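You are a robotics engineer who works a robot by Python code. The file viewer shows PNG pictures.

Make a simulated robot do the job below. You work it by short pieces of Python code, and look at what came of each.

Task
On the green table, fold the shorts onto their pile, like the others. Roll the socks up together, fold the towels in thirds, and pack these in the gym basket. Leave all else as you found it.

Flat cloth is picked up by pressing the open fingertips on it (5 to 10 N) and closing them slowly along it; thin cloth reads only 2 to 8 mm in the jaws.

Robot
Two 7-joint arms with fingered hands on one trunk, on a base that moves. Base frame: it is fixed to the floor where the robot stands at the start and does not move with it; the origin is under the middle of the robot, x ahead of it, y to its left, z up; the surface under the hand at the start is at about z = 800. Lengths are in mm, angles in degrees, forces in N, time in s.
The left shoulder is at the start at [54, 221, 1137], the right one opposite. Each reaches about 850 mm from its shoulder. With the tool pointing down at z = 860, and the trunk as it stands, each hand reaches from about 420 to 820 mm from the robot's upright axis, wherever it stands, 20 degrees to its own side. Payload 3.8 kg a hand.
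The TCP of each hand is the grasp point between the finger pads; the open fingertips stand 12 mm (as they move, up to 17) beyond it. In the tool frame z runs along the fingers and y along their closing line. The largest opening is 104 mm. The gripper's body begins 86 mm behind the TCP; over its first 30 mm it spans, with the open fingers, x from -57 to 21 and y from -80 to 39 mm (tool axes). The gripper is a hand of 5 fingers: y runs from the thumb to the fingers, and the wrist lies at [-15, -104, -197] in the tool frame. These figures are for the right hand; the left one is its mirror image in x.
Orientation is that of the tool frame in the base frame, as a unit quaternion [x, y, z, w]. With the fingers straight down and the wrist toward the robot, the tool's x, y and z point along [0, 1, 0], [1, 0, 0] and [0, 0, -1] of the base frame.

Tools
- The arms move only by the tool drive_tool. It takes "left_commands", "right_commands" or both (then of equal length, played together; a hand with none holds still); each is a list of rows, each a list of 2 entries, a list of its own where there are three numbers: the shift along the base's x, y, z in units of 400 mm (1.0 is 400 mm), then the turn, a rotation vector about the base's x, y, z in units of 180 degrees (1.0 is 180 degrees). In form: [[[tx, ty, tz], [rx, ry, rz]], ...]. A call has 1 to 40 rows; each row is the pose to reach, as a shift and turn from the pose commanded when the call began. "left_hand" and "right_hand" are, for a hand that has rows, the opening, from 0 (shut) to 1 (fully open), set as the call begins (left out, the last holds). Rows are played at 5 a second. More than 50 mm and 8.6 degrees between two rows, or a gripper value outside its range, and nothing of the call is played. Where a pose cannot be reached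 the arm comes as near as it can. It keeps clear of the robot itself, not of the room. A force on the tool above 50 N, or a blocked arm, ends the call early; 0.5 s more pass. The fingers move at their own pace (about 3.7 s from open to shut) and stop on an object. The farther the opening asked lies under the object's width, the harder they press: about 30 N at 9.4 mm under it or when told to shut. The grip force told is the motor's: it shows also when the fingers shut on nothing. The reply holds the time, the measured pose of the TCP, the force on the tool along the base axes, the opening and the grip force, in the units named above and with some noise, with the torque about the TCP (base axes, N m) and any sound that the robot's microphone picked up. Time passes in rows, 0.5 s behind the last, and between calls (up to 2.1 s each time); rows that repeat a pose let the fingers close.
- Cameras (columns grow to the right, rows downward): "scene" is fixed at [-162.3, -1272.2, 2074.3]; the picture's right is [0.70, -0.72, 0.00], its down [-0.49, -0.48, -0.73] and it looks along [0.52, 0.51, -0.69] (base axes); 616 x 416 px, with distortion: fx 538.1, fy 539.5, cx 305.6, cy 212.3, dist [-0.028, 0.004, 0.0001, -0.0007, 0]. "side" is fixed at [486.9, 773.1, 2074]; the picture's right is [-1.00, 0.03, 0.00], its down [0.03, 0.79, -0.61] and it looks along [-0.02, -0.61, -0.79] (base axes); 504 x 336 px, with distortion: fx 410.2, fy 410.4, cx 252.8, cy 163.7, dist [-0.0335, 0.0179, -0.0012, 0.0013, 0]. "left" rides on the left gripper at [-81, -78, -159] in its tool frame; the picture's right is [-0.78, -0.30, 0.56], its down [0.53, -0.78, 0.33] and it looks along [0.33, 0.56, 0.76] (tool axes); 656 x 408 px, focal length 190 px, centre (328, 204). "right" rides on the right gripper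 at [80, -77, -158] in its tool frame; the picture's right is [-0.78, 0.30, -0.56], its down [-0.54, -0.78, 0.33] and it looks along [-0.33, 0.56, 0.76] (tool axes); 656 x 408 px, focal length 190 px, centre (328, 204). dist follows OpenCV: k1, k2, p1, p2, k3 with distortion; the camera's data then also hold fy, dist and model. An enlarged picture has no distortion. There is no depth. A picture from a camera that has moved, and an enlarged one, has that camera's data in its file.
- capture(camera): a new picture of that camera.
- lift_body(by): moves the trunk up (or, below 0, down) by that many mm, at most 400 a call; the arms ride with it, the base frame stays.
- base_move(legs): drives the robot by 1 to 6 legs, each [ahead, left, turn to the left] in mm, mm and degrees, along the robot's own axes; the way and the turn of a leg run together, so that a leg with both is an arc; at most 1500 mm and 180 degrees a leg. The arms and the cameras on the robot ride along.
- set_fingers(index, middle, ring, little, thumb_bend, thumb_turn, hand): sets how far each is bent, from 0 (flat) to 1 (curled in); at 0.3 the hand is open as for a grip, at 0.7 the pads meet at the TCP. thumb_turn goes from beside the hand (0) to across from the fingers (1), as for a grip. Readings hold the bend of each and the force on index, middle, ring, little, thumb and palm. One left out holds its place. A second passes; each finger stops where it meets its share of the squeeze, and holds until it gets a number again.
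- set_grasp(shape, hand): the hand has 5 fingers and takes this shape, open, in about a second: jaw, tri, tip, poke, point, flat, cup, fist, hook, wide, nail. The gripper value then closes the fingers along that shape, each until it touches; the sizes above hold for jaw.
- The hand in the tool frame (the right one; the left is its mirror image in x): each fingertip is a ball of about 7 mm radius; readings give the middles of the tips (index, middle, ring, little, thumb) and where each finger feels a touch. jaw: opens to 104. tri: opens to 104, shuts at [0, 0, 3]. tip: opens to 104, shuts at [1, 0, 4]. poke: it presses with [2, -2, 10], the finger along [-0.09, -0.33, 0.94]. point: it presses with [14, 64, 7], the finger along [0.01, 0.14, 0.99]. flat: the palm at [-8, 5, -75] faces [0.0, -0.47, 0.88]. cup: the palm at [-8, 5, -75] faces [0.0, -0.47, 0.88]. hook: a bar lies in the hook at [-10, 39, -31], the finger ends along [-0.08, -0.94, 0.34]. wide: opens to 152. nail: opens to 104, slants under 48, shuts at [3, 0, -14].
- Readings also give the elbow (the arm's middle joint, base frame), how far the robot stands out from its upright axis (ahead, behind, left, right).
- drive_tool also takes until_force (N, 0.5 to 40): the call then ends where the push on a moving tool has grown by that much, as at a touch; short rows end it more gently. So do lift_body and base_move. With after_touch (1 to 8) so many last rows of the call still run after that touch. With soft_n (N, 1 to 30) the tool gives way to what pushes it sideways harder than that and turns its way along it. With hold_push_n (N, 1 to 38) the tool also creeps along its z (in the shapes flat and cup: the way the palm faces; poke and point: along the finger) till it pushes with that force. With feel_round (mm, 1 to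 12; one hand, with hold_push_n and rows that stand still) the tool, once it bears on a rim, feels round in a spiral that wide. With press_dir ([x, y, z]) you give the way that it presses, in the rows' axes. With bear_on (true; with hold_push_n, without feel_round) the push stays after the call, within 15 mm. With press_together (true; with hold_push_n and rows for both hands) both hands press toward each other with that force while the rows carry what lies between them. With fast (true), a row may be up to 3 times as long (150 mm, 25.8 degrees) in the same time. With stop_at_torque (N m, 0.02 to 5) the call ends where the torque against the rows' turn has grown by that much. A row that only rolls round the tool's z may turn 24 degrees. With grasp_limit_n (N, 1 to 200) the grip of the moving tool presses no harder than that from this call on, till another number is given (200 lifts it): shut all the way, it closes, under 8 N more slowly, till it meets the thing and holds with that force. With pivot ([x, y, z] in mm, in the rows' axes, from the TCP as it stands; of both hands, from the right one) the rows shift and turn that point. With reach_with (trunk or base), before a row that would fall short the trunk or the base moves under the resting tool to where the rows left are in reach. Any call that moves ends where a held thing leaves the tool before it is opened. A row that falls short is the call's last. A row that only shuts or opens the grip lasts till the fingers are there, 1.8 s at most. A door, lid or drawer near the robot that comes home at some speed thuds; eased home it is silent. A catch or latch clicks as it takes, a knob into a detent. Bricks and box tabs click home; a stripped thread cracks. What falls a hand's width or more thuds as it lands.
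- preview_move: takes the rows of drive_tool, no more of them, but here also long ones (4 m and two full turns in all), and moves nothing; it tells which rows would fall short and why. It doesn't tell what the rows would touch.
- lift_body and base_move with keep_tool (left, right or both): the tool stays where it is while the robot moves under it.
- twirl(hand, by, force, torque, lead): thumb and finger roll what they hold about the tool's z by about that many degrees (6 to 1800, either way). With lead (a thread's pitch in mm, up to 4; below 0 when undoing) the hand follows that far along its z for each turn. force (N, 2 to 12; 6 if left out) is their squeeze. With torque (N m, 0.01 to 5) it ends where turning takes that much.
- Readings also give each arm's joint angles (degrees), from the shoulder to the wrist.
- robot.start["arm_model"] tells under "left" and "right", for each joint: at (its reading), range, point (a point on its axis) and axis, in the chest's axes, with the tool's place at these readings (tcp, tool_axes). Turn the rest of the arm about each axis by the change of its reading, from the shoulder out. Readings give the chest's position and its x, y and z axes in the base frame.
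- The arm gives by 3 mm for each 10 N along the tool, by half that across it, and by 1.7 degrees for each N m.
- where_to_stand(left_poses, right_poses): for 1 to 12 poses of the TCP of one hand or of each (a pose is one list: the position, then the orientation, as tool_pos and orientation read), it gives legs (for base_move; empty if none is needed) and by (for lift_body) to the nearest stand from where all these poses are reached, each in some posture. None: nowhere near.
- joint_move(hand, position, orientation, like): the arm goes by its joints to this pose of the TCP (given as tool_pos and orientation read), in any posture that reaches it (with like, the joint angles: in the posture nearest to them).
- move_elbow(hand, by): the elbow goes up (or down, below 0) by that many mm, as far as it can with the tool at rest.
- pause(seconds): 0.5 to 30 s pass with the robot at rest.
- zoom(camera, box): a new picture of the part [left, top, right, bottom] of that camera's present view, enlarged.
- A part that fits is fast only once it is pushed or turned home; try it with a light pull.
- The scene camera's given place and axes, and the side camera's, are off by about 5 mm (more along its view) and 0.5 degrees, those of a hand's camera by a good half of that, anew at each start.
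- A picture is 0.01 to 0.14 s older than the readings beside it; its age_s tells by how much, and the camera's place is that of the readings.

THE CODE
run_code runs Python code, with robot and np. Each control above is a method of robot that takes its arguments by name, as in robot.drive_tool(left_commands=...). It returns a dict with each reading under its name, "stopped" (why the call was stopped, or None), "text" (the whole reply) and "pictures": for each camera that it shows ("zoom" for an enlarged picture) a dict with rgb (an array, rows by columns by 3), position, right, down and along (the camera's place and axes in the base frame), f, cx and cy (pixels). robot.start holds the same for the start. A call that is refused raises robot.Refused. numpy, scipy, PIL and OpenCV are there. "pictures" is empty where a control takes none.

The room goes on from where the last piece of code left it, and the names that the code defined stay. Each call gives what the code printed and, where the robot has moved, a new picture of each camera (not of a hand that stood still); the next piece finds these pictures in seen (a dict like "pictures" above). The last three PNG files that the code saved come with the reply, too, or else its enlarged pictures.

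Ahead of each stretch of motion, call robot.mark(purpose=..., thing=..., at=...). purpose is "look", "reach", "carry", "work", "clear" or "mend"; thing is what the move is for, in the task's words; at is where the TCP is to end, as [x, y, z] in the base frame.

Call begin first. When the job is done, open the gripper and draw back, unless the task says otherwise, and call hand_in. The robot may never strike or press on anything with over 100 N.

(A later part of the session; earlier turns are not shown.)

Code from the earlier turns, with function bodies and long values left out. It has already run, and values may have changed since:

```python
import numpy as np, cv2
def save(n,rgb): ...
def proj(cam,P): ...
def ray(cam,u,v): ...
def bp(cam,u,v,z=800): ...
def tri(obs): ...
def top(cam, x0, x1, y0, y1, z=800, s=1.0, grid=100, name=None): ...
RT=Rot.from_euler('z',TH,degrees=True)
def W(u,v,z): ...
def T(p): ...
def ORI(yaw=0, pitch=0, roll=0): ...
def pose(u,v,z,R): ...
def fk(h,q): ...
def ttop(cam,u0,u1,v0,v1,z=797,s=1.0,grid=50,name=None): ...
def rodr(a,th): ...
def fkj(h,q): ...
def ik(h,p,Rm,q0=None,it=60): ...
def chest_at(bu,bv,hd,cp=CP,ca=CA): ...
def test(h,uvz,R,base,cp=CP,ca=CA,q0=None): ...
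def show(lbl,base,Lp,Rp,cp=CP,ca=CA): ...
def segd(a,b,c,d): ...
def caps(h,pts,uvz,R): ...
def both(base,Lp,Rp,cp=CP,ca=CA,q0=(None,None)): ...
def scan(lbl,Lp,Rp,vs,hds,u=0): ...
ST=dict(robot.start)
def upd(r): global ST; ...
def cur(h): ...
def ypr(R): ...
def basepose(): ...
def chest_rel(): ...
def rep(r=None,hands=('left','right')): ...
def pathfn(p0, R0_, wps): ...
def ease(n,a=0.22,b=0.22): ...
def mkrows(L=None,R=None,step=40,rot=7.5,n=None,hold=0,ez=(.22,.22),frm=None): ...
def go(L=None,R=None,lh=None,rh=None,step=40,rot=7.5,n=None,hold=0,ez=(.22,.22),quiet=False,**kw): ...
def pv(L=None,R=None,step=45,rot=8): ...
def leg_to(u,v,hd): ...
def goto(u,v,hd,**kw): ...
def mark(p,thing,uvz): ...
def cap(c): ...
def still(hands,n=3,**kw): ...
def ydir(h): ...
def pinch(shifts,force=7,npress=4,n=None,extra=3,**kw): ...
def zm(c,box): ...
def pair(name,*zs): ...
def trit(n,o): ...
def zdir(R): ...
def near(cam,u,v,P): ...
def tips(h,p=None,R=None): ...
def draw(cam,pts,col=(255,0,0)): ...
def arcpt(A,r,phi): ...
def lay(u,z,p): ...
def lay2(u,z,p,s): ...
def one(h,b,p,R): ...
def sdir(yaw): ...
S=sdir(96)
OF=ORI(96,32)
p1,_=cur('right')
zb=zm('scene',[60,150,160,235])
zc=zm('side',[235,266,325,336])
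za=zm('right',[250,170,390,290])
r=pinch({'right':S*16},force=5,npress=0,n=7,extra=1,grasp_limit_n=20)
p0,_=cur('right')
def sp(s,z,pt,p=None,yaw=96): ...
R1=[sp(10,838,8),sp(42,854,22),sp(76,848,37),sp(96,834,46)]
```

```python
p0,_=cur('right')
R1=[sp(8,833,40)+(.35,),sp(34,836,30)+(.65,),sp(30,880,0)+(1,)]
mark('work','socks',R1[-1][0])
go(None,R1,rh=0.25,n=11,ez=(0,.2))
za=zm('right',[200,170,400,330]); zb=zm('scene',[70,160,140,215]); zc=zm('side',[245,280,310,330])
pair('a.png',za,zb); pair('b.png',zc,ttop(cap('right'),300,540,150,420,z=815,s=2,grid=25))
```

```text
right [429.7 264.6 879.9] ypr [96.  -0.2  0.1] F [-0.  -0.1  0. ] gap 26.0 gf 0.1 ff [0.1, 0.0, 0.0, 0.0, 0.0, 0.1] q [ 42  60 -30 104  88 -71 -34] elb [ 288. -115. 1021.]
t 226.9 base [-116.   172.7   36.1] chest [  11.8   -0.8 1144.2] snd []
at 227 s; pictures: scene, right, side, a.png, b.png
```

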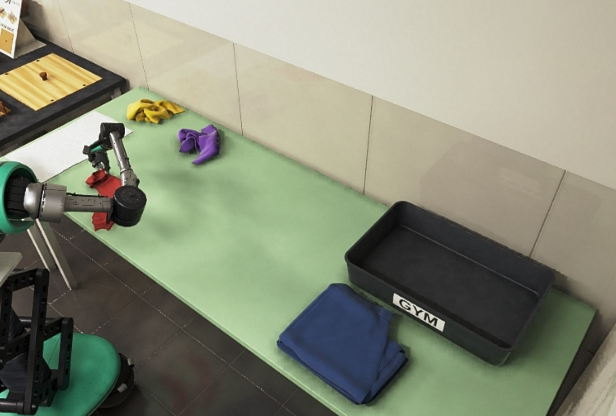

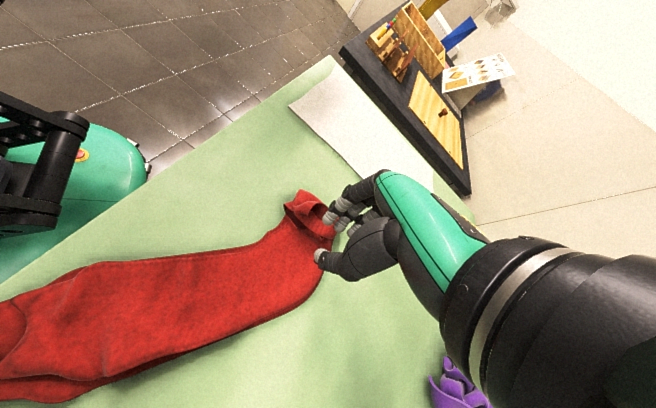

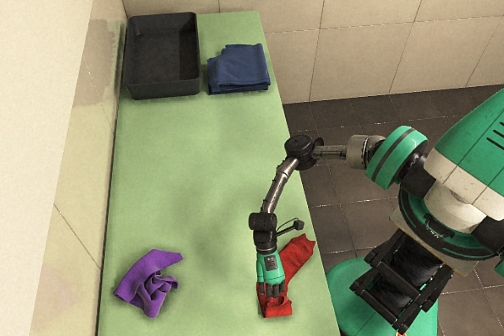

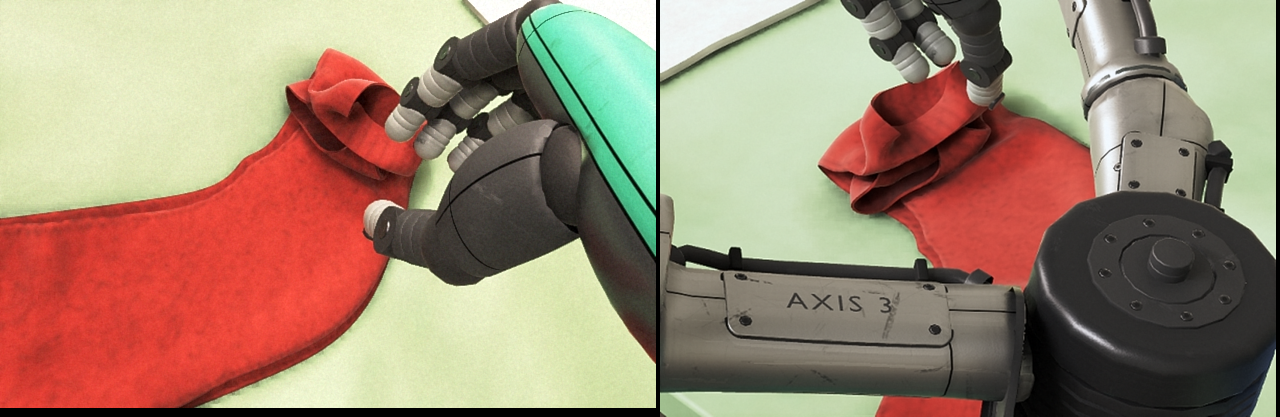

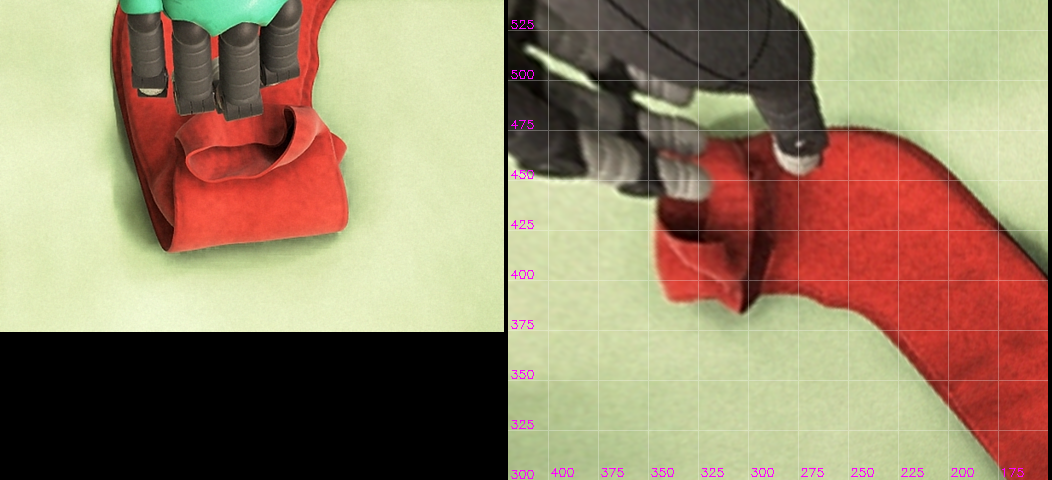

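```python
def at_f(F,yaw,pt,gap):
    R=ORI(yaw,pt); return (np.array(F,float)-(RT.inv()*R).apply([0,gap/2+7,4]),R)
def op(gap): return float(np.clip((gap-1)/103,0,1))
C=np.array([421,318,0.]); yaw=96; S=sdir(yaw)
def P_(s,z,c=None,S_=None):
    q=(C if c is None else c)+(S if S_ is None else S_)*s; return np.array([q[0],q[1],z])
A1=[at_f(P_(-42,865),yaw,-22,52),at_f(P_(-42,808),yaw,-38,56)]
A2=[at_f(P_(-16,806.5),yaw,-38,20)]
print(A1[-1][0],A2[0][0])
r=pv(None,A1+A2+[(P_(32,829),ORI(92,52))])
if 'every row' in r['text']:
    mark('reach','socks',A1[-1][0])
    go(None,A1,rh=op(56),step=25,quiet=True)
    za=zm('right',[220,170,400,320])
    mark('work','socks',A2[0][0])
    go(None,A2,rh=op(20),n=8,ez=(0,0))
    pair('a.png',za,zm('right',[220,170,400,320])); pair('b.png',zm('scene',[70,155,140,210]),zm('side',[245,280,310,330]))
```

```text
[419.2 334.8 832.7] [420.5 323.  820.1]
preview 20 rows: every row is in reach
right fingertips at the last pose, as now bent (base frame): [[388.0, 339.0, 842.0], [405.0, 342.0, 843.0], [422.0, 341.0, 846.0], [438.0, 334.0, 854.0], [398.0, 314.0, 810.0]]
right [420.5 323.2 820.2] ypr [ 96.5 -37.8   0.1] F [0.6 0.6 0.9] gap 12.4 gf 1.2 ff [0.1, 0.0, 0.0, 0.0, 0.0, 0.0] q [ 67  31 -58  79  60 -98 -22] elb [ 319.   55. 1012.]
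t 230.8 base [-116.   172.7   36.1] chest [  11.7   -0.8 1144.2] snd []
at 231 s; pictures: scene, right, side, a.png, b.png
```

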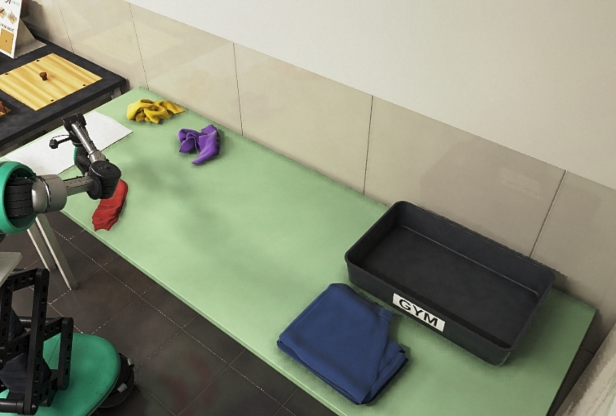

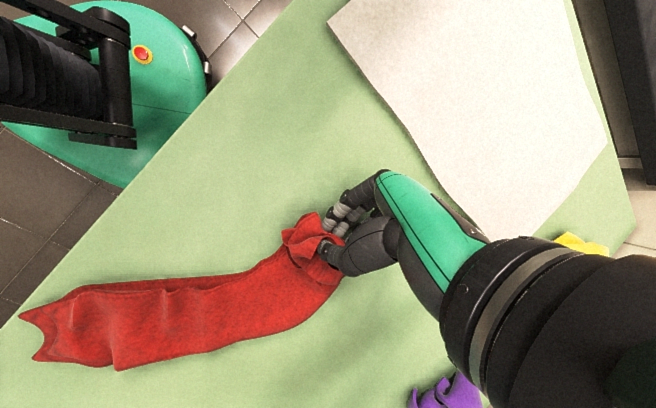

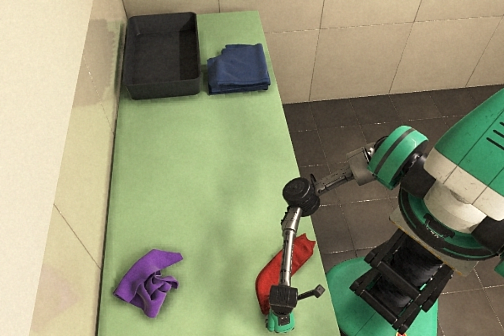

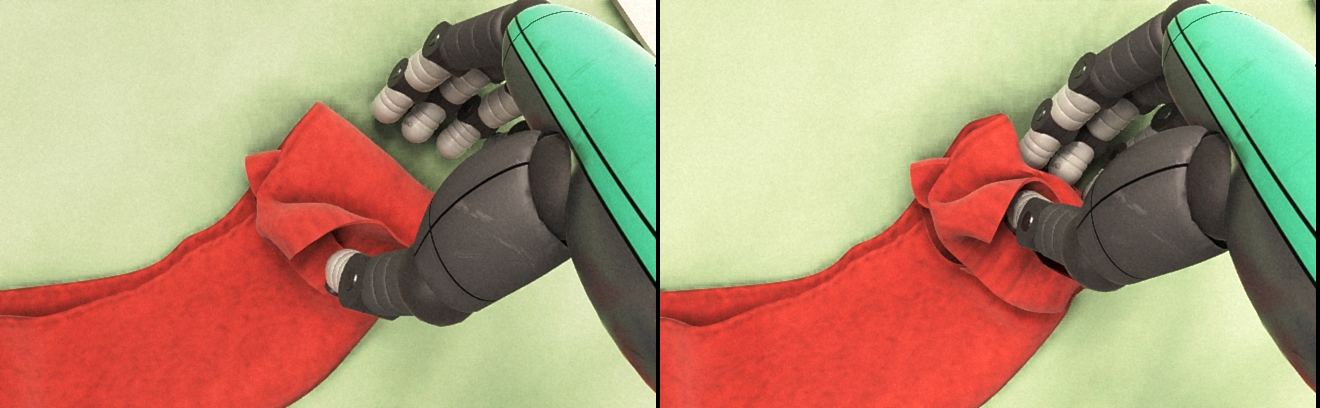

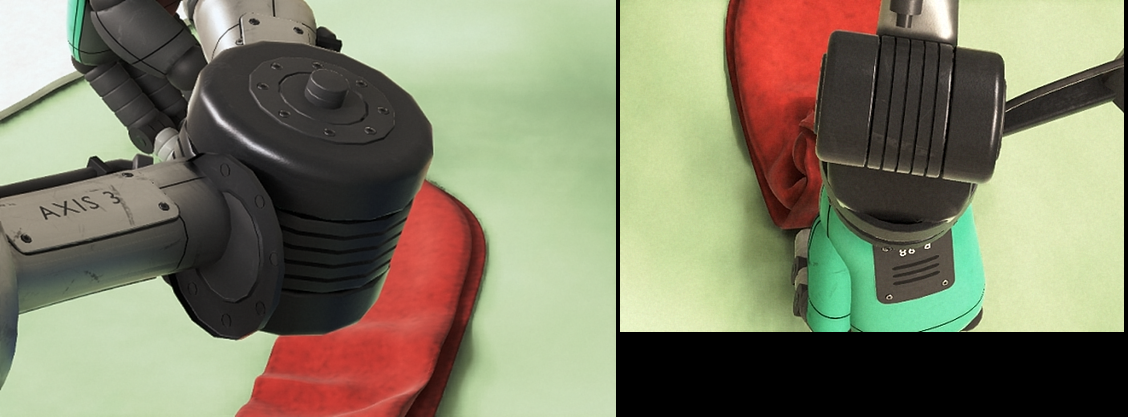

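```python
p0,_=cur('right')
R1=[sp(6,832,-12),sp(20,839,20),sp(42,834,52)]
R1[-1]=(R1[-1][0],ORI(90,52))
mark('work','socks',R1[-1][0])
go(None,R1,rh=op(14),rot=7)
pair('a.png',zm('right',[240,170,400,310]),zm('scene',[65,150,145,210]))
pair('b.png',zm('side',[245,275,310,325]))
```

```text
right [424.9 281.  833.3] ypr [89.8 51.8  0.2] F [ 0.1 -0.4  0. ] gap 13.6 gf 0.0 ff [0.0, 0.0, 0.0, 0.1, 0.1, 0.1] q [  3  40   0  94 130 -52 -92] elb [ 170. -126.  912.]
t 234.7 base [-116.   172.7   36.1] chest [  11.7   -1.  1144.1] snd []
at 235 s; pictures: scene, right, side, a.png, b.png
```

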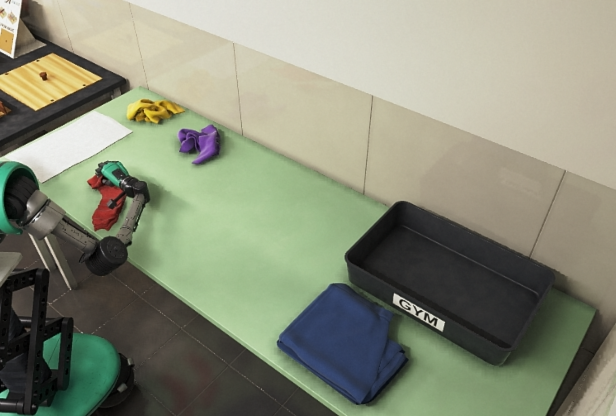

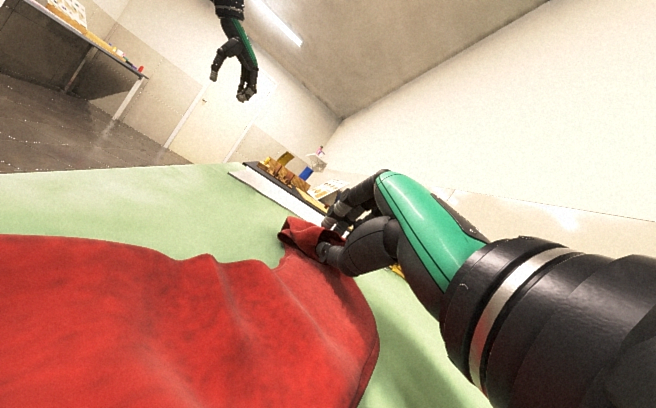

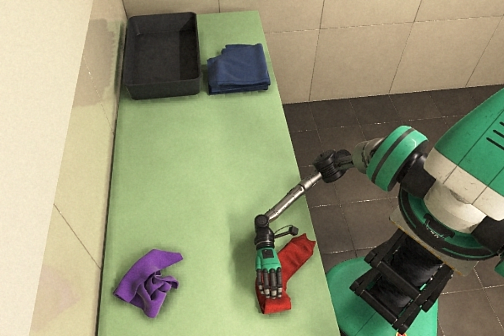

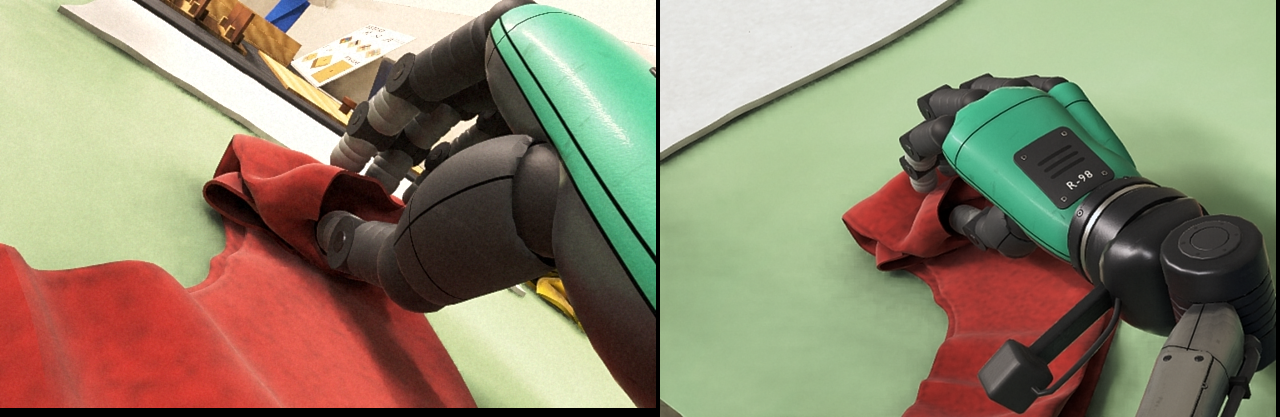

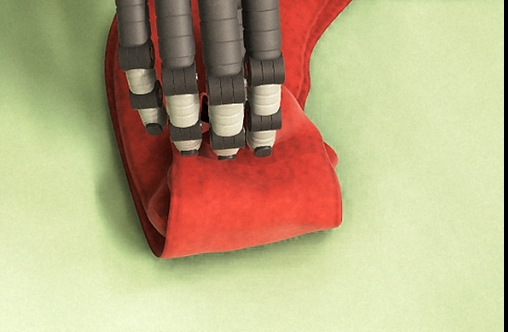

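```python
p0,_=cur('right')
R1=[sp(34,834,45,yaw=90)+(.3,),sp(30,872,15,yaw=92)+(.6,),at_f((424,345,860),96,-25,50)+(1,)]
mark('mend','socks',R1[-1][0])
go(None,R1,rh=op(46),n=14,ez=(0.1,.2))
za=zm('right',[200,180,400,350]); zb=zm('scene',[70,160,140,215]); zc=zm('side',[245,275,310,325])
pair('a.png',za,zc); pair('b.png',ttop(cap('right'),250,520,60,400,z=812,s=2.2,grid=25))
```

```text
right [427.1 318.3 877.4] ypr [ 95.8 -24.9   0.2] F [ 0.1 -0.   0.2] gap 46.4 gf 0.1 ff [0.1, 0.0, 0.0, 0.0, 0.0, 0.1] q [ 66  39 -49  89  68 -95 -22] elb [ 325.   10. 1022.]
t 238.3 base [-116.   172.7   36.1] chest [  12.    -1.  1143.3] snd []
at 238 s; pictures: scene, right, side, a.png, b.png
```

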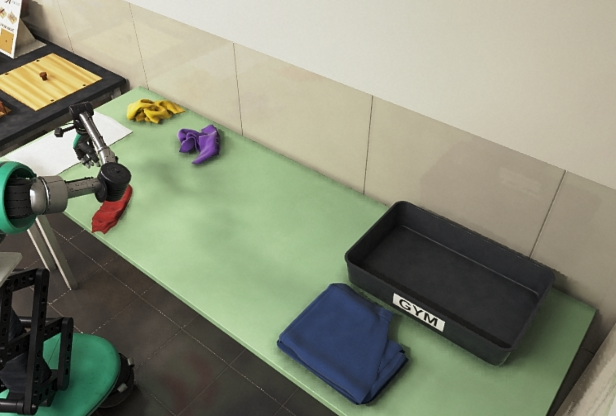

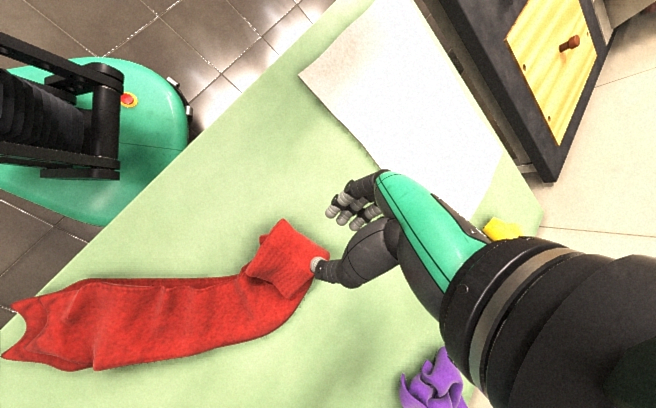

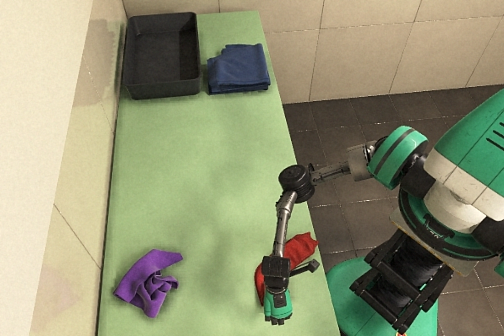

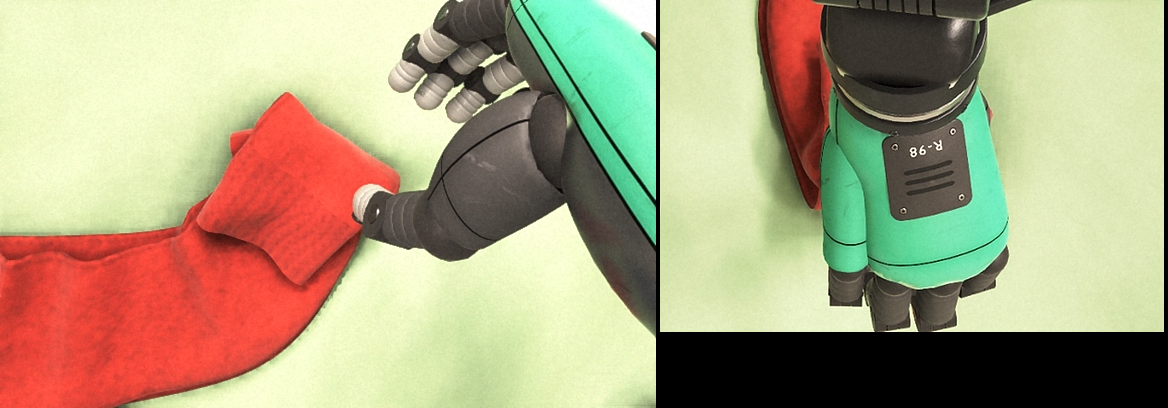

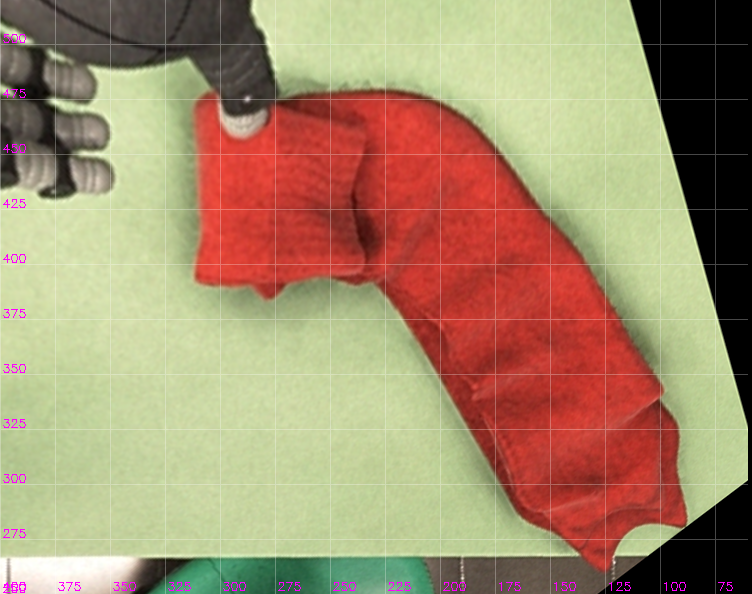

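```python
yaw=91; S=sdir(yaw)
A1=[at_f((427,324,830),yaw,-29,60),at_f((427,323,807),yaw,-30,62)]
mark('reach','socks',A1[-1][0])
go(None,A1,rh=op(62),n=6,quiet=True)
A2=[(np.array([427,283,821.5]),ORI(yaw,-30),.55),(np.array([427,279,815.]),ORI(yaw,-30),1)]
mark('work','socks',A2[-1][0])
go(None,A2,rh=0.,n=12,hold=1,ez=(0,0),grasp_limit_n=10)
print(ST['right_fingertips'])
pair('a.png',zm('right',[220,170,400,320]),zm('side',[245,275,310,325]))
```

```text
right [427.  279.2 815.8] ypr [ 91.2 -30.1   0.2] F [-0.2  0.2  2.4] gap 0.0 gf 10.2 ff [0.0, 0.1, 0.0, 0.1, 0.1, 0.0] q [ 59  43 -52  90  65 -92 -19] elb [ 315.  -15. 1006.]
t 243.0 base [-116.   172.7   36.1] chest [  11.5   -1.  1143.4] snd []
[[6.5, 2.1, 4.0], [-12.1, 2.7, 5.2], [-28.0, -0.6, 0.1], [-43.3, 0.3, -12.8], [-0.9, -17.0, 5.6]]
at 243 s; pictures: scene, right, side, a.png
```

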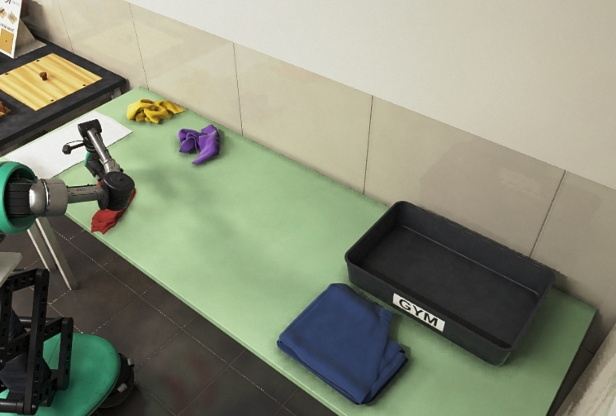

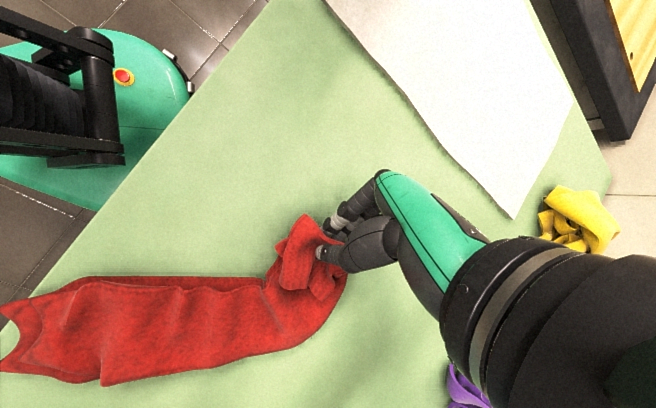

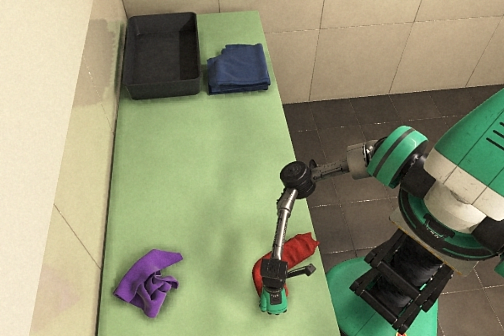

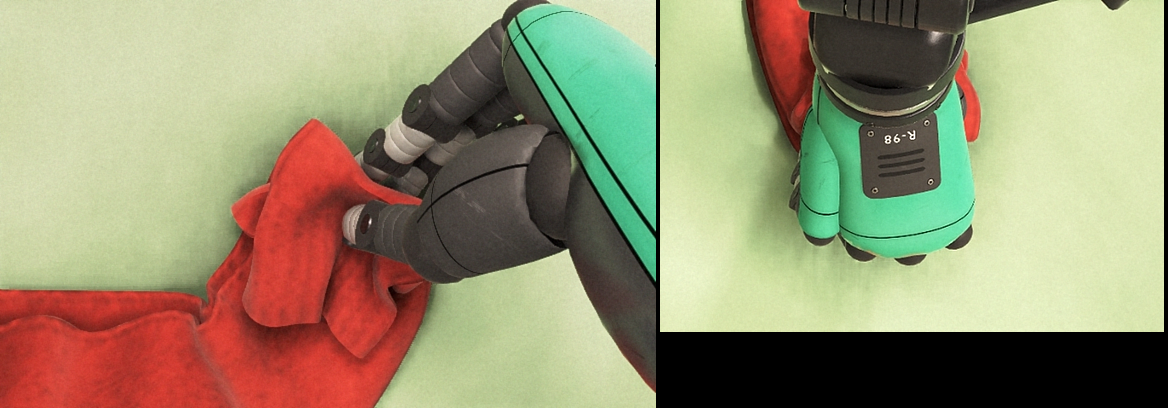

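```python
p0,_=cur('right')
def sq(du,s,z,yw,pt): return (np.array([p0[0]+du,p0[1]-s,z]),ORI(yw,pt))
R1=[sq(0,5,838,90,0),sq(0,13,856,86,32),sq(-2,24,857,80,52),sq(-6,46,837,72,52)]
r=pv(None,R1)
if 'every row' in r['text']:
    mark('work','socks',R1[-1][0])
    go(None,R1,step=12,rot=7)
    pair('a.png',zm('right',[240,170,400,310]),zm('scene',[70,160,150,220]))
    pair('b.png',zm('side',[245,265,310,315]))
```

```text
preview 14 rows: every row is in reach
right fingertips at the last pose, as now bent (base frame): [[392.0, 279.0, 836.0], [410.0, 275.0, 835.0], [425.0, 266.0, 835.0], [437.0, 253.0, 844.0], [397.0, 265.0, 820.0]]
right [420.7 232.4 836.1] ypr [71.9 51.9  0.1] F [-0.5 -0.2  0.2] gap 0.0 gf 10.0 ff [0.1, 0.0, 0.1, 0.0, 0.0, 0.0] q [-18  37  12 110 132 -34 -95] elb [  99. -169.  920.]
t 248.3 base [-116.   172.7   36.1] chest [  11.8   -1.1 1144.2] snd []
at 248 s; pictures: scene, right, side, a.png, b.png
```

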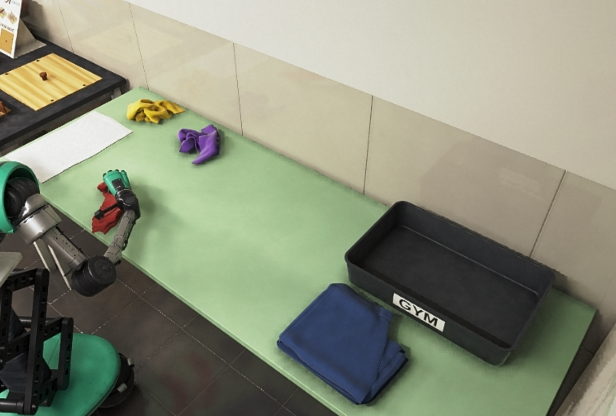

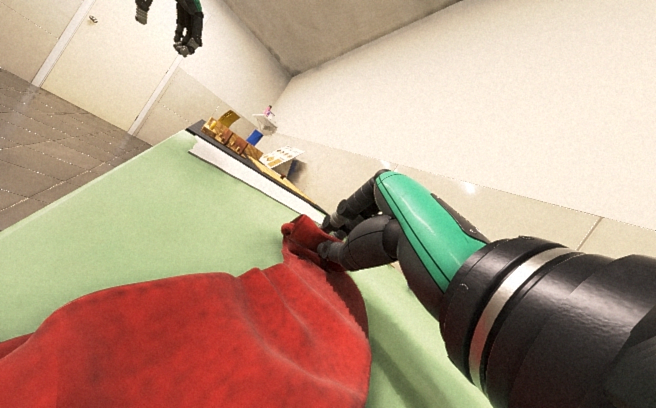

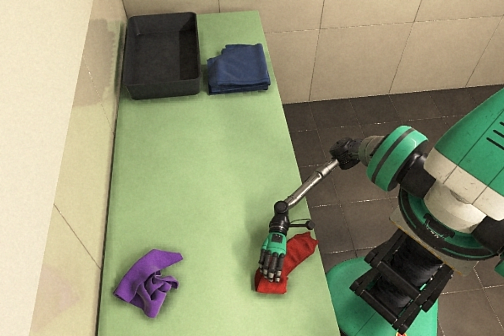

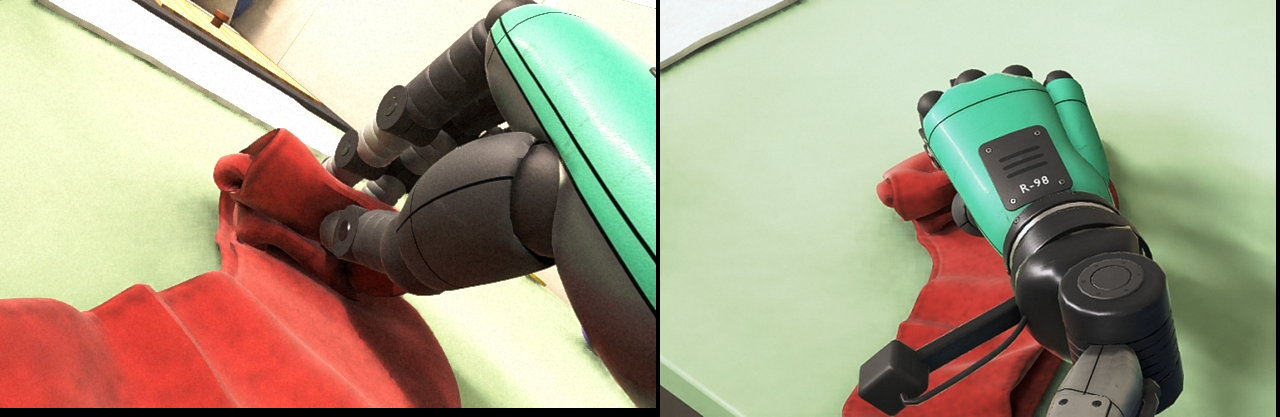

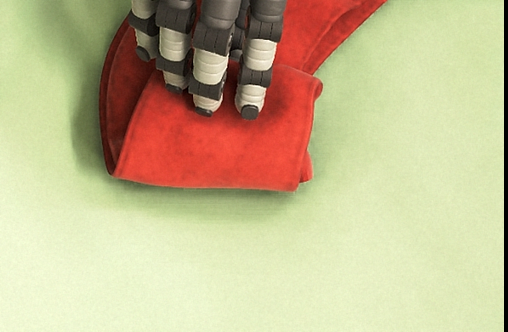

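```python
def rows_f(seq,h='right'):
    # seq: list of (uvz TCP,R), one per row
    p0,r0=cur(h); return [[list(map(float,RT.apply(np.array(p)-p0)/400)),list(map(float,(R*r0.inv()).as_rotvec()/np.pi))] for p,R in seq]
def play(seq,hand=None,h='right',**kw):
    a={h+'_commands':rows_f(seq,h)}
    if hand is not None: a[h+'_hand']=hand
    r=upd(robot.drive_tool(**a,**kw)); rep(r,[h]); return r
F0=tips('right')[:2].mean(0); yaw=72; S=sdir(yaw); F0=F0+ (RT.inv()*cur('right')[1]).apply([2.5,0,0]); print(F0)
seq=[]
for i,(s,dz,pt) in enumerate([(0,1,46),(1,2,39),(3,2,31),(6,1,24),(10,-1,18),(15,-3,14),(20,-5,11),(24,-6,9),(25,2,4),(22,20,-2),(12,38,-9),(-5,46,-16)]):
    gap=min(45,5+5.6*(i+0.5)); seq.append(at_f(F0+S*s+[0,0,dz],yaw-i*0.8,pt,gap))
mark('work','socks',seq[-1][0])
play(seq,op(45))
za=zm('right',[180,170,400,360]); zc=zm('side',[245,255,320,315])
pair('a.png',za,zc); pair('b.png',ttop(cap('right'),250,520,60,350,z=815,s=2.2,grid=25))
```

```text
[422.9 240.1 836.7]
right [412.7 221.4 894.3] ypr [ 63.2 -15.9  -0.1] F [0.1 0.1 0.1] gap 44.4 gf 0.0 ff [0.0, 0.1, 0.0, 0.0, 0.1, 0.0] q [-45 110  44 116  90 -55  16] elb [ 300. -130. 1193.]
t 251.8 base [-116.   172.7   36.1] chest [  12.    -0.9 1143.6] snd []
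at 252 s; pictures: scene, right, side, a.png, b.png
```

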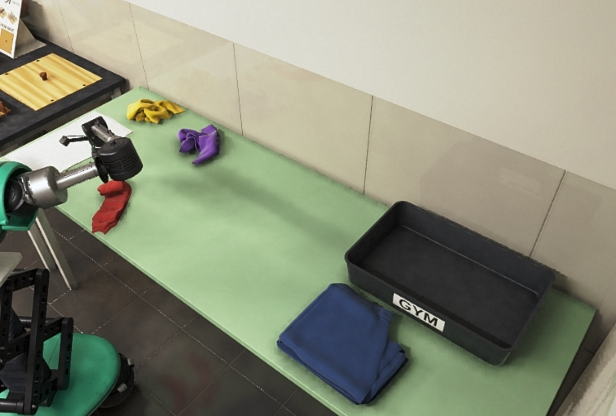

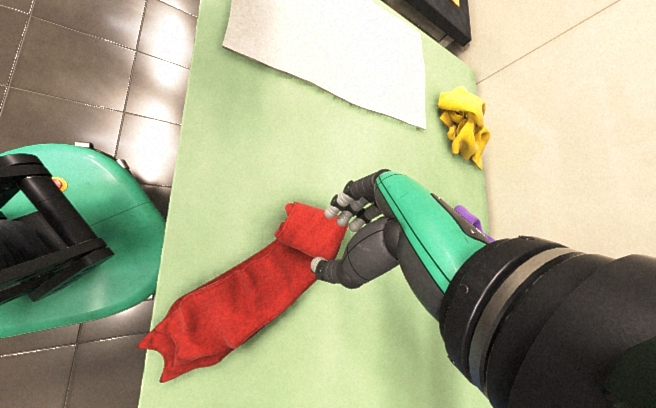

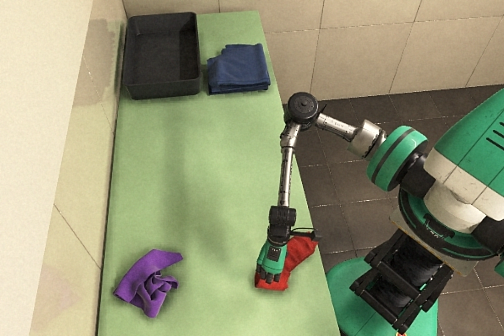

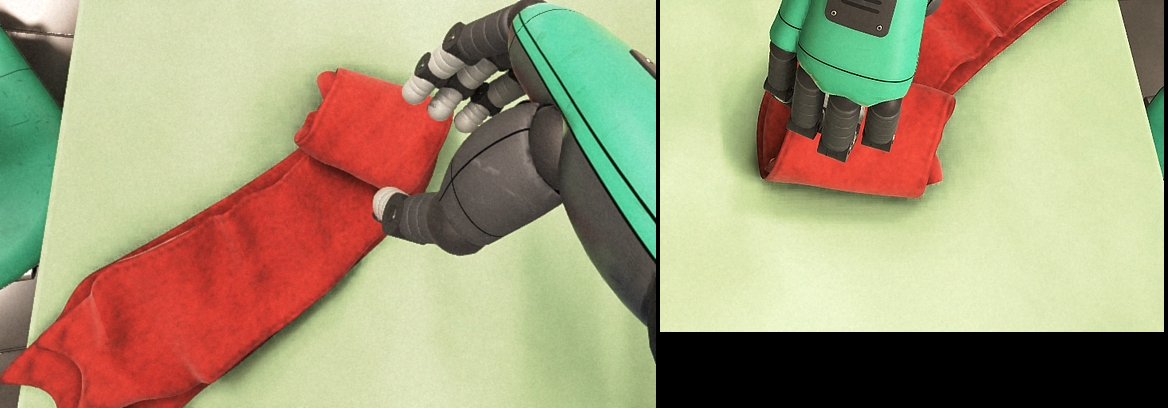

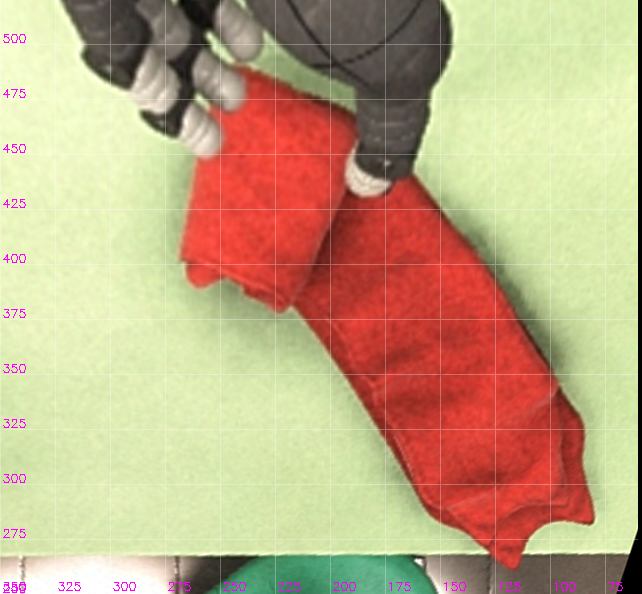

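```python
def cycle_grip(C,yaw,back=45,gap=66,pt=-32,zc=814,force=8):
    S=sdir(yaw); C=np.array([C[0],C[1],0.])
    Fp=C-S*back
    A1=[at_f(Fp+[0,0,850],yaw,pt+4,gap-8),at_f(Fp+[0,0,807],yaw,pt,gap)]
    Pe=C+S*2+[0,0,zc]; Pm=(A1[-1][0]+Pe)/2; Pm[2]=max(Pm[2],807+(gap/4+9)*np.sin(np.radians(-pt))+3.4)
    A2=[(Pm,ORI(yaw,pt),.5),(Pe,ORI(yaw,pt),1)]
    r=pv(None,A1+[w[:2] for w in A2])
    if 'every row' not in r['text']: return False
    mark('reach','socks',A1[-1][0])
    go(None,A1,rh=op(gap),step=18,n=6,quiet=True)
    mark('work','socks',Pe)
    go(None,A2,rh=0.,n=int(gap/5.6),hold=1,ez=(0,0),grasp_limit_n=force)
    print(ST['right_fingertips']); return True
if cycle_grip((427,230),70):
    za=zm('right',[200,170,400,340])
    p0,_=cur('right')
    def sr(s,z,yw,pt): q=p0+sdir(50)*s; return (np.array([q[0],q[1],z]),ORI(yw,pt))
    R1=[sr(-6,833,63,0),sr(-8,845,53,30),sr(4,844,45,52),sr(22,836,42,52)]
    r=pv(None,R1)
    if 'every row' in r['text']:
        mark('work','socks',R1[-1][0]); go(None,R1,step=12,rot=7)
    pair('a.png',za,zm('right',[220,170,400,320])); pair('b.png',zm('scene',[70,165,150,235]),zm('side',[245,245,320,305]))
```

```text
preview 4 rows: every row is in reach
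right fingertips at the last pose, as now bent (base frame): [[403.0, 291.0, 795.0], [420.0, 286.0, 795.0], [437.0, 284.0, 798.0], [452.0, 288.0, 807.0], [396.0, 239.0, 828.0]]
right [426.2 228.  815. ] ypr [ 69.9 -32.4   0. ] F [0.2 0.2 4.3] gap 0.4 gf 7.7 ff [0.0, 0.1, 0.1, 0.0, 0.0, 0.0] q [-58 132  41  96 104 -54   4] elb [ 338.  -23. 1204.]
t 256.7 base [-116.   172.7   36.1] chest [  10.2   -0.8 1147. ] snd []
[[5.8, 3.7, 4.7], [-10.2, 3.7, 4.6], [-28.3, 0.4, 0.9], [-42.7, 1.8, -12.2], [-1.1, -20.2, 4.9]]
preview 14 rows: every row is in reach
right fingertips at the last pose, as now bent (base frame): [[390.0, 257.0, 836.0], [402.0, 245.0, 836.0], [411.0, 230.0, 835.0], [416.0, 213.0, 844.0], [385.0, 241.0, 818.0]]
right [411.8 210.8 834.9] ypr [42.3 52.4  0. ] F [-0.1  0.   1.2] gap 0.0 gf 7.9 ff [0.0, 0.1, 0.0, 0.0, 0.0, 0.0] q [-65 109  12 126 -63 -75 143] elb [ 301. -138. 1138.]
t 261.3 base [-116.   172.7   36.1] chest [  11.7   -1.1 1143.4] snd []
at 262 s; pictures: scene, right, side, a.png, b.png
```

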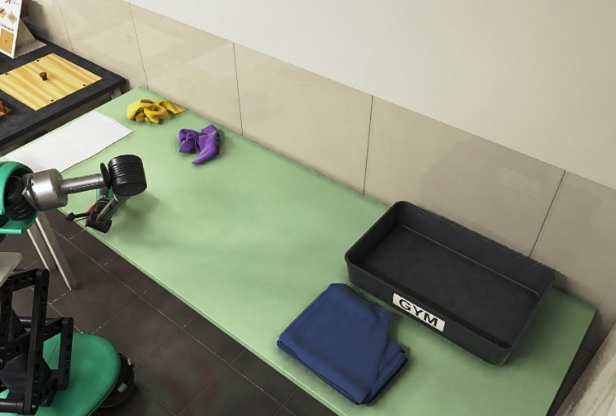

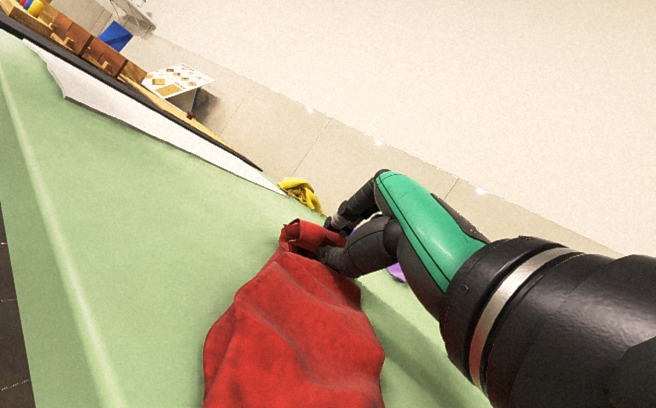

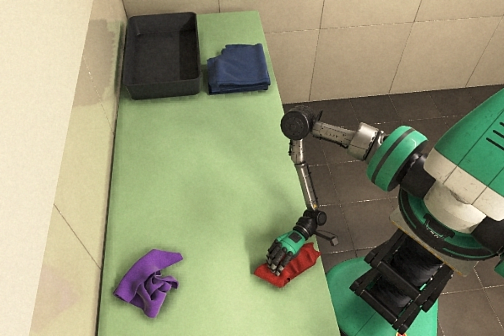

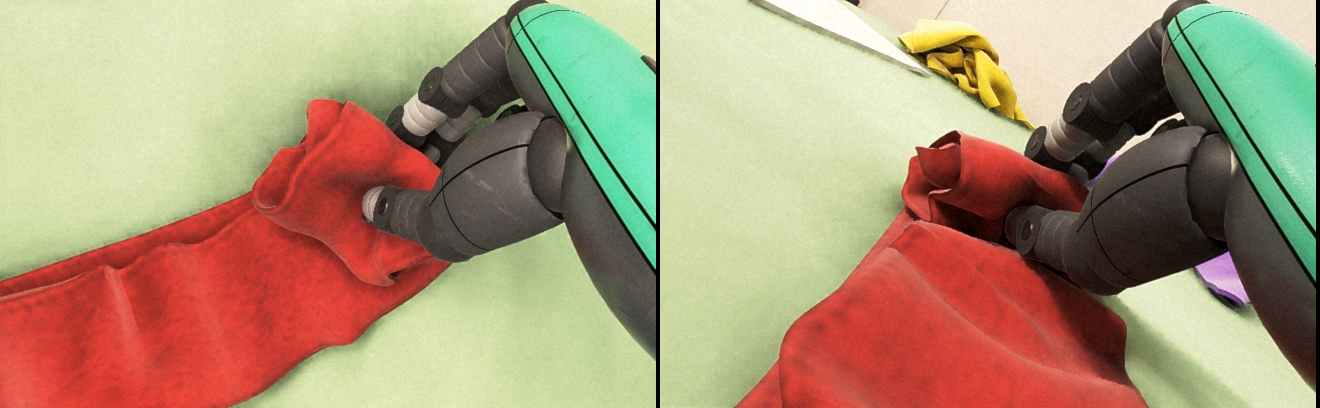

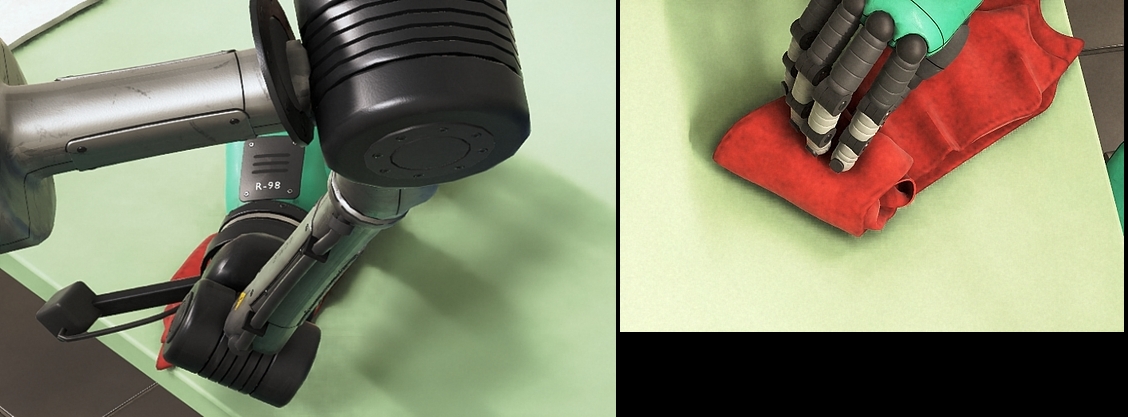

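```python
def release_seq(yaw,fw=1.0,dyaw=-0.4,gmax=50,up=True):
    F0=tips('right')[:2].mean(0)+(RT.inv()*cur('right')[1]).apply([2.5,0,0]); S=sdir(yaw); seq=[]
    steps=[(0,1,46),(1,3,39),(3,4,31),(7,4,24),(13,3,18),(19,1,14),(25,-1,11),(30,-3,9),(31,5,4),(27,23,-2),(16,41,-9),(-2,48,-16)]
    for i,(s,dz,pt) in enumerate(steps):
        gap=min(gmax,7+5.6*(i+0.5)); seq.append(at_f(F0+S*s*fw+[0,0,dz],yaw+i*dyaw,pt,gap))
    return seq
seq=release_seq(42)
r=robot.preview_move(right_commands=rows_f(seq)); print(r['text'])
if 'every row' in r['text']:
    mark('work','socks',seq[-1][0]); play(seq,op(50))
    za=zm('right',[180,170,400,360]); zc=zm('side',[245,235,325,305])
    pair('a.png',za,zc); pair('b.png',ttop(cap('right'),250,520,60,350,z=818,s=2.2,grid=25))
```

```text
every row is in reach
right fingertips at the last pose, as now bent (base frame): [[372.0, 238.0, 891.0], [383.0, 227.0, 890.0], [393.0, 213.0, 895.0], [407.0, 206.0, 907.0], [362.0, 220.0, 897.0]]
right [394.1 198.1 895.6] ypr [ 37.8 -16.   -0.3] F [ 0.1  0.1 -0.2] gap 49.6 gf 0.0 ff [0.0, 0.1, 0.0, 0.1, 0.0, 0.0] q [-14 145   0 125 103 -25  49] elb [ 250.  -43. 1348.]
t 265.1 base [-116.   172.7   36.1] chest [  11.4   -1.1 1143.7] snd []
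at 265 s; pictures: scene, right, side, a.png, b.png
```

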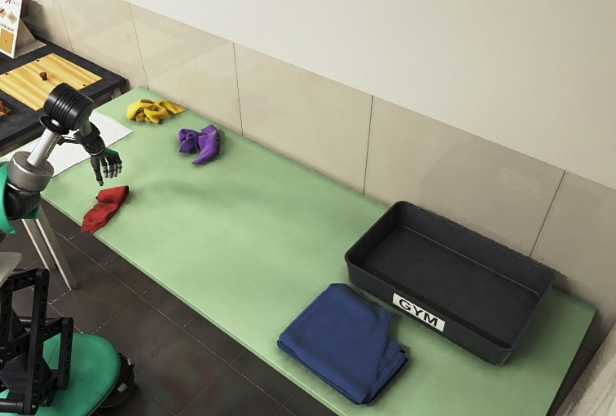

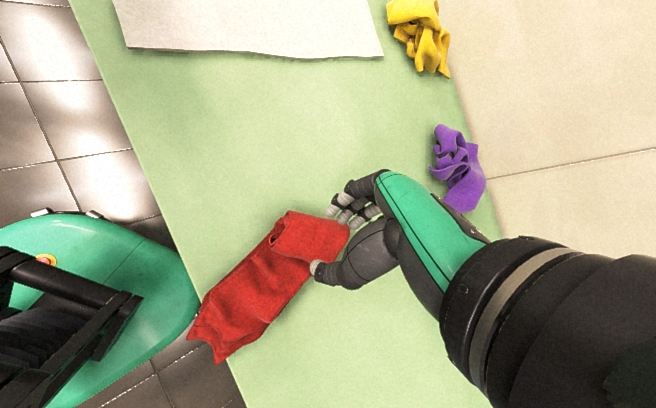

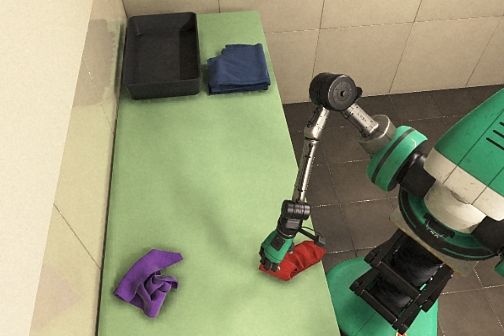

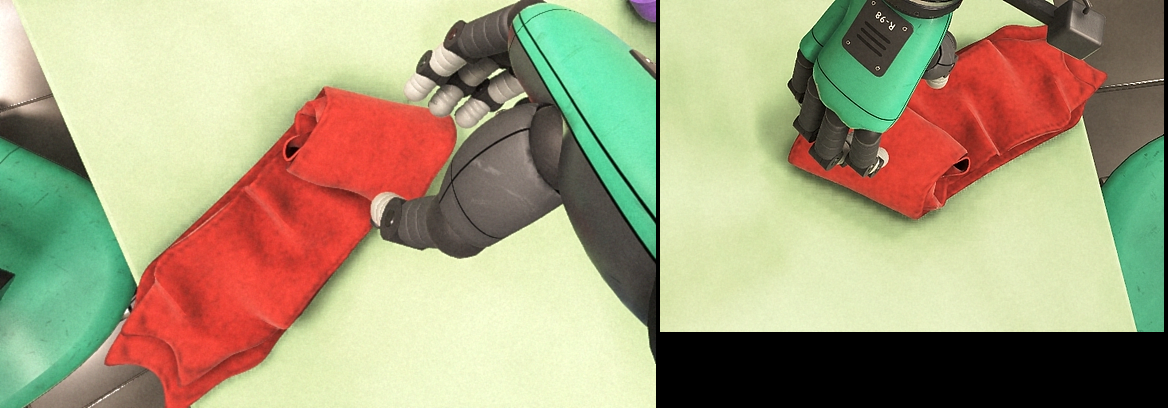

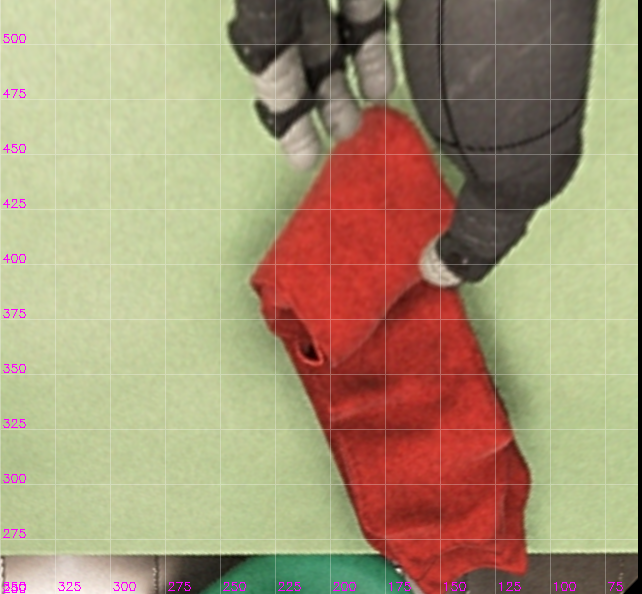

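```python
r=upd(robot.move_elbow(hand='right',by=-300)); rep(r,['right'])
yaw=50; S=sdir(yaw)
Cg=np.array([412,190,0.])-S*13+np.array([-np.sin(np.radians(yaw)),np.cos(np.radians(yaw)),0])*5
if cycle_grip(Cg,yaw,back=33,gap=50,pt=-34,zc=813,force=8):
    za=zm('right',[200,170,400,340])
    p0,_=cur('right')
    def sr(s,z,yw,pt): q=p0+sdir(28)*s; return (np.array([q[0],q[1],z]),ORI(yw,pt))
    R1=[sr(-14,836,44,-2),sr(-34,858,36,28),sr(-32,862,30,50),sr(-6,854,27,52),sr(14,838,26,52)]
    r=pv(None,R1)
    if 'every row' in r['text']:
        mark('work','socks',R1[-1][0]); go(None,R1,step=13,rot=7)
    pair('a.png',za,zm('right',[220,170,400,320])); pair('b.png',zm('scene',[70,165,150,235]),zm('side',[245,235,325,305]))
```

```text
right [394.2 198.3 895.4] ypr [ 37.7 -16.1  -0.2] F [0.  0.4 0.1] gap 49.6 gf 0.0 ff [0.0, 0.0, 0.0, 0.0, 0.0, 0.0] q [-65 101  69 125  74 -69  47] elb [ 286. -159. 1150.]
t 267.5 base [-116.   172.7   36.1] chest [  12.1   -1.2 1143.4] snd []
preview 5 rows: every row is in reach
right fingertips at the last pose, as now bent (base frame): [[403.0, 262.0, 792.0], [417.0, 253.0, 792.0], [432.0, 245.0, 796.0], [450.0, 244.0, 804.0], [378.0, 215.0, 830.0]]
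right [415.8 203.1 814.9] ypr [ 49.9 -34.3   0. ] F [0.4 0.6 4.3] gap 0.0 gf 7.3 ff [0.1, 0.0, 0.0, 0.1, 0.0, 0.0] q [-55 128  38 100 101 -55  24] elb [ 333.  -49. 1205.]
t 272.2 base [-116.   172.7   36.1] chest [  10.9   -0.8 1145.5] snd []
[[5.8, 5.0, 5.1], [-10.6, 3.8, 3.4], [-27.1, 0.0, 1.9], [-42.7, 1.6, -11.7], [0.4, -19.3, 4.0]]
preview 15 rows: every row is in reach
right fingertips at the last pose, as now bent (base frame): [[386.0, 241.0, 838.0], [393.0, 226.0, 837.0], [398.0, 210.0, 836.0], [398.0, 191.0, 846.0], [376.0, 227.0, 819.0]]
right [403.5 195.6 837.9] ypr [26.  52.4  0. ] F [-0.3 -0.3  1.1] gap 0.0 gf 7.5 ff [0.0, 0.0, 0.0, 0.0, 0.0, 0.0] q [ -66  146    3  131  -23 -112  158] elb [ 347.   36. 1172.]
t 280.5 base [-116.   172.7   36.1] chest [  11.9   -1.5 1142.7] snd []
at 281 s; pictures: scene, right, side, a.png, b.png
```

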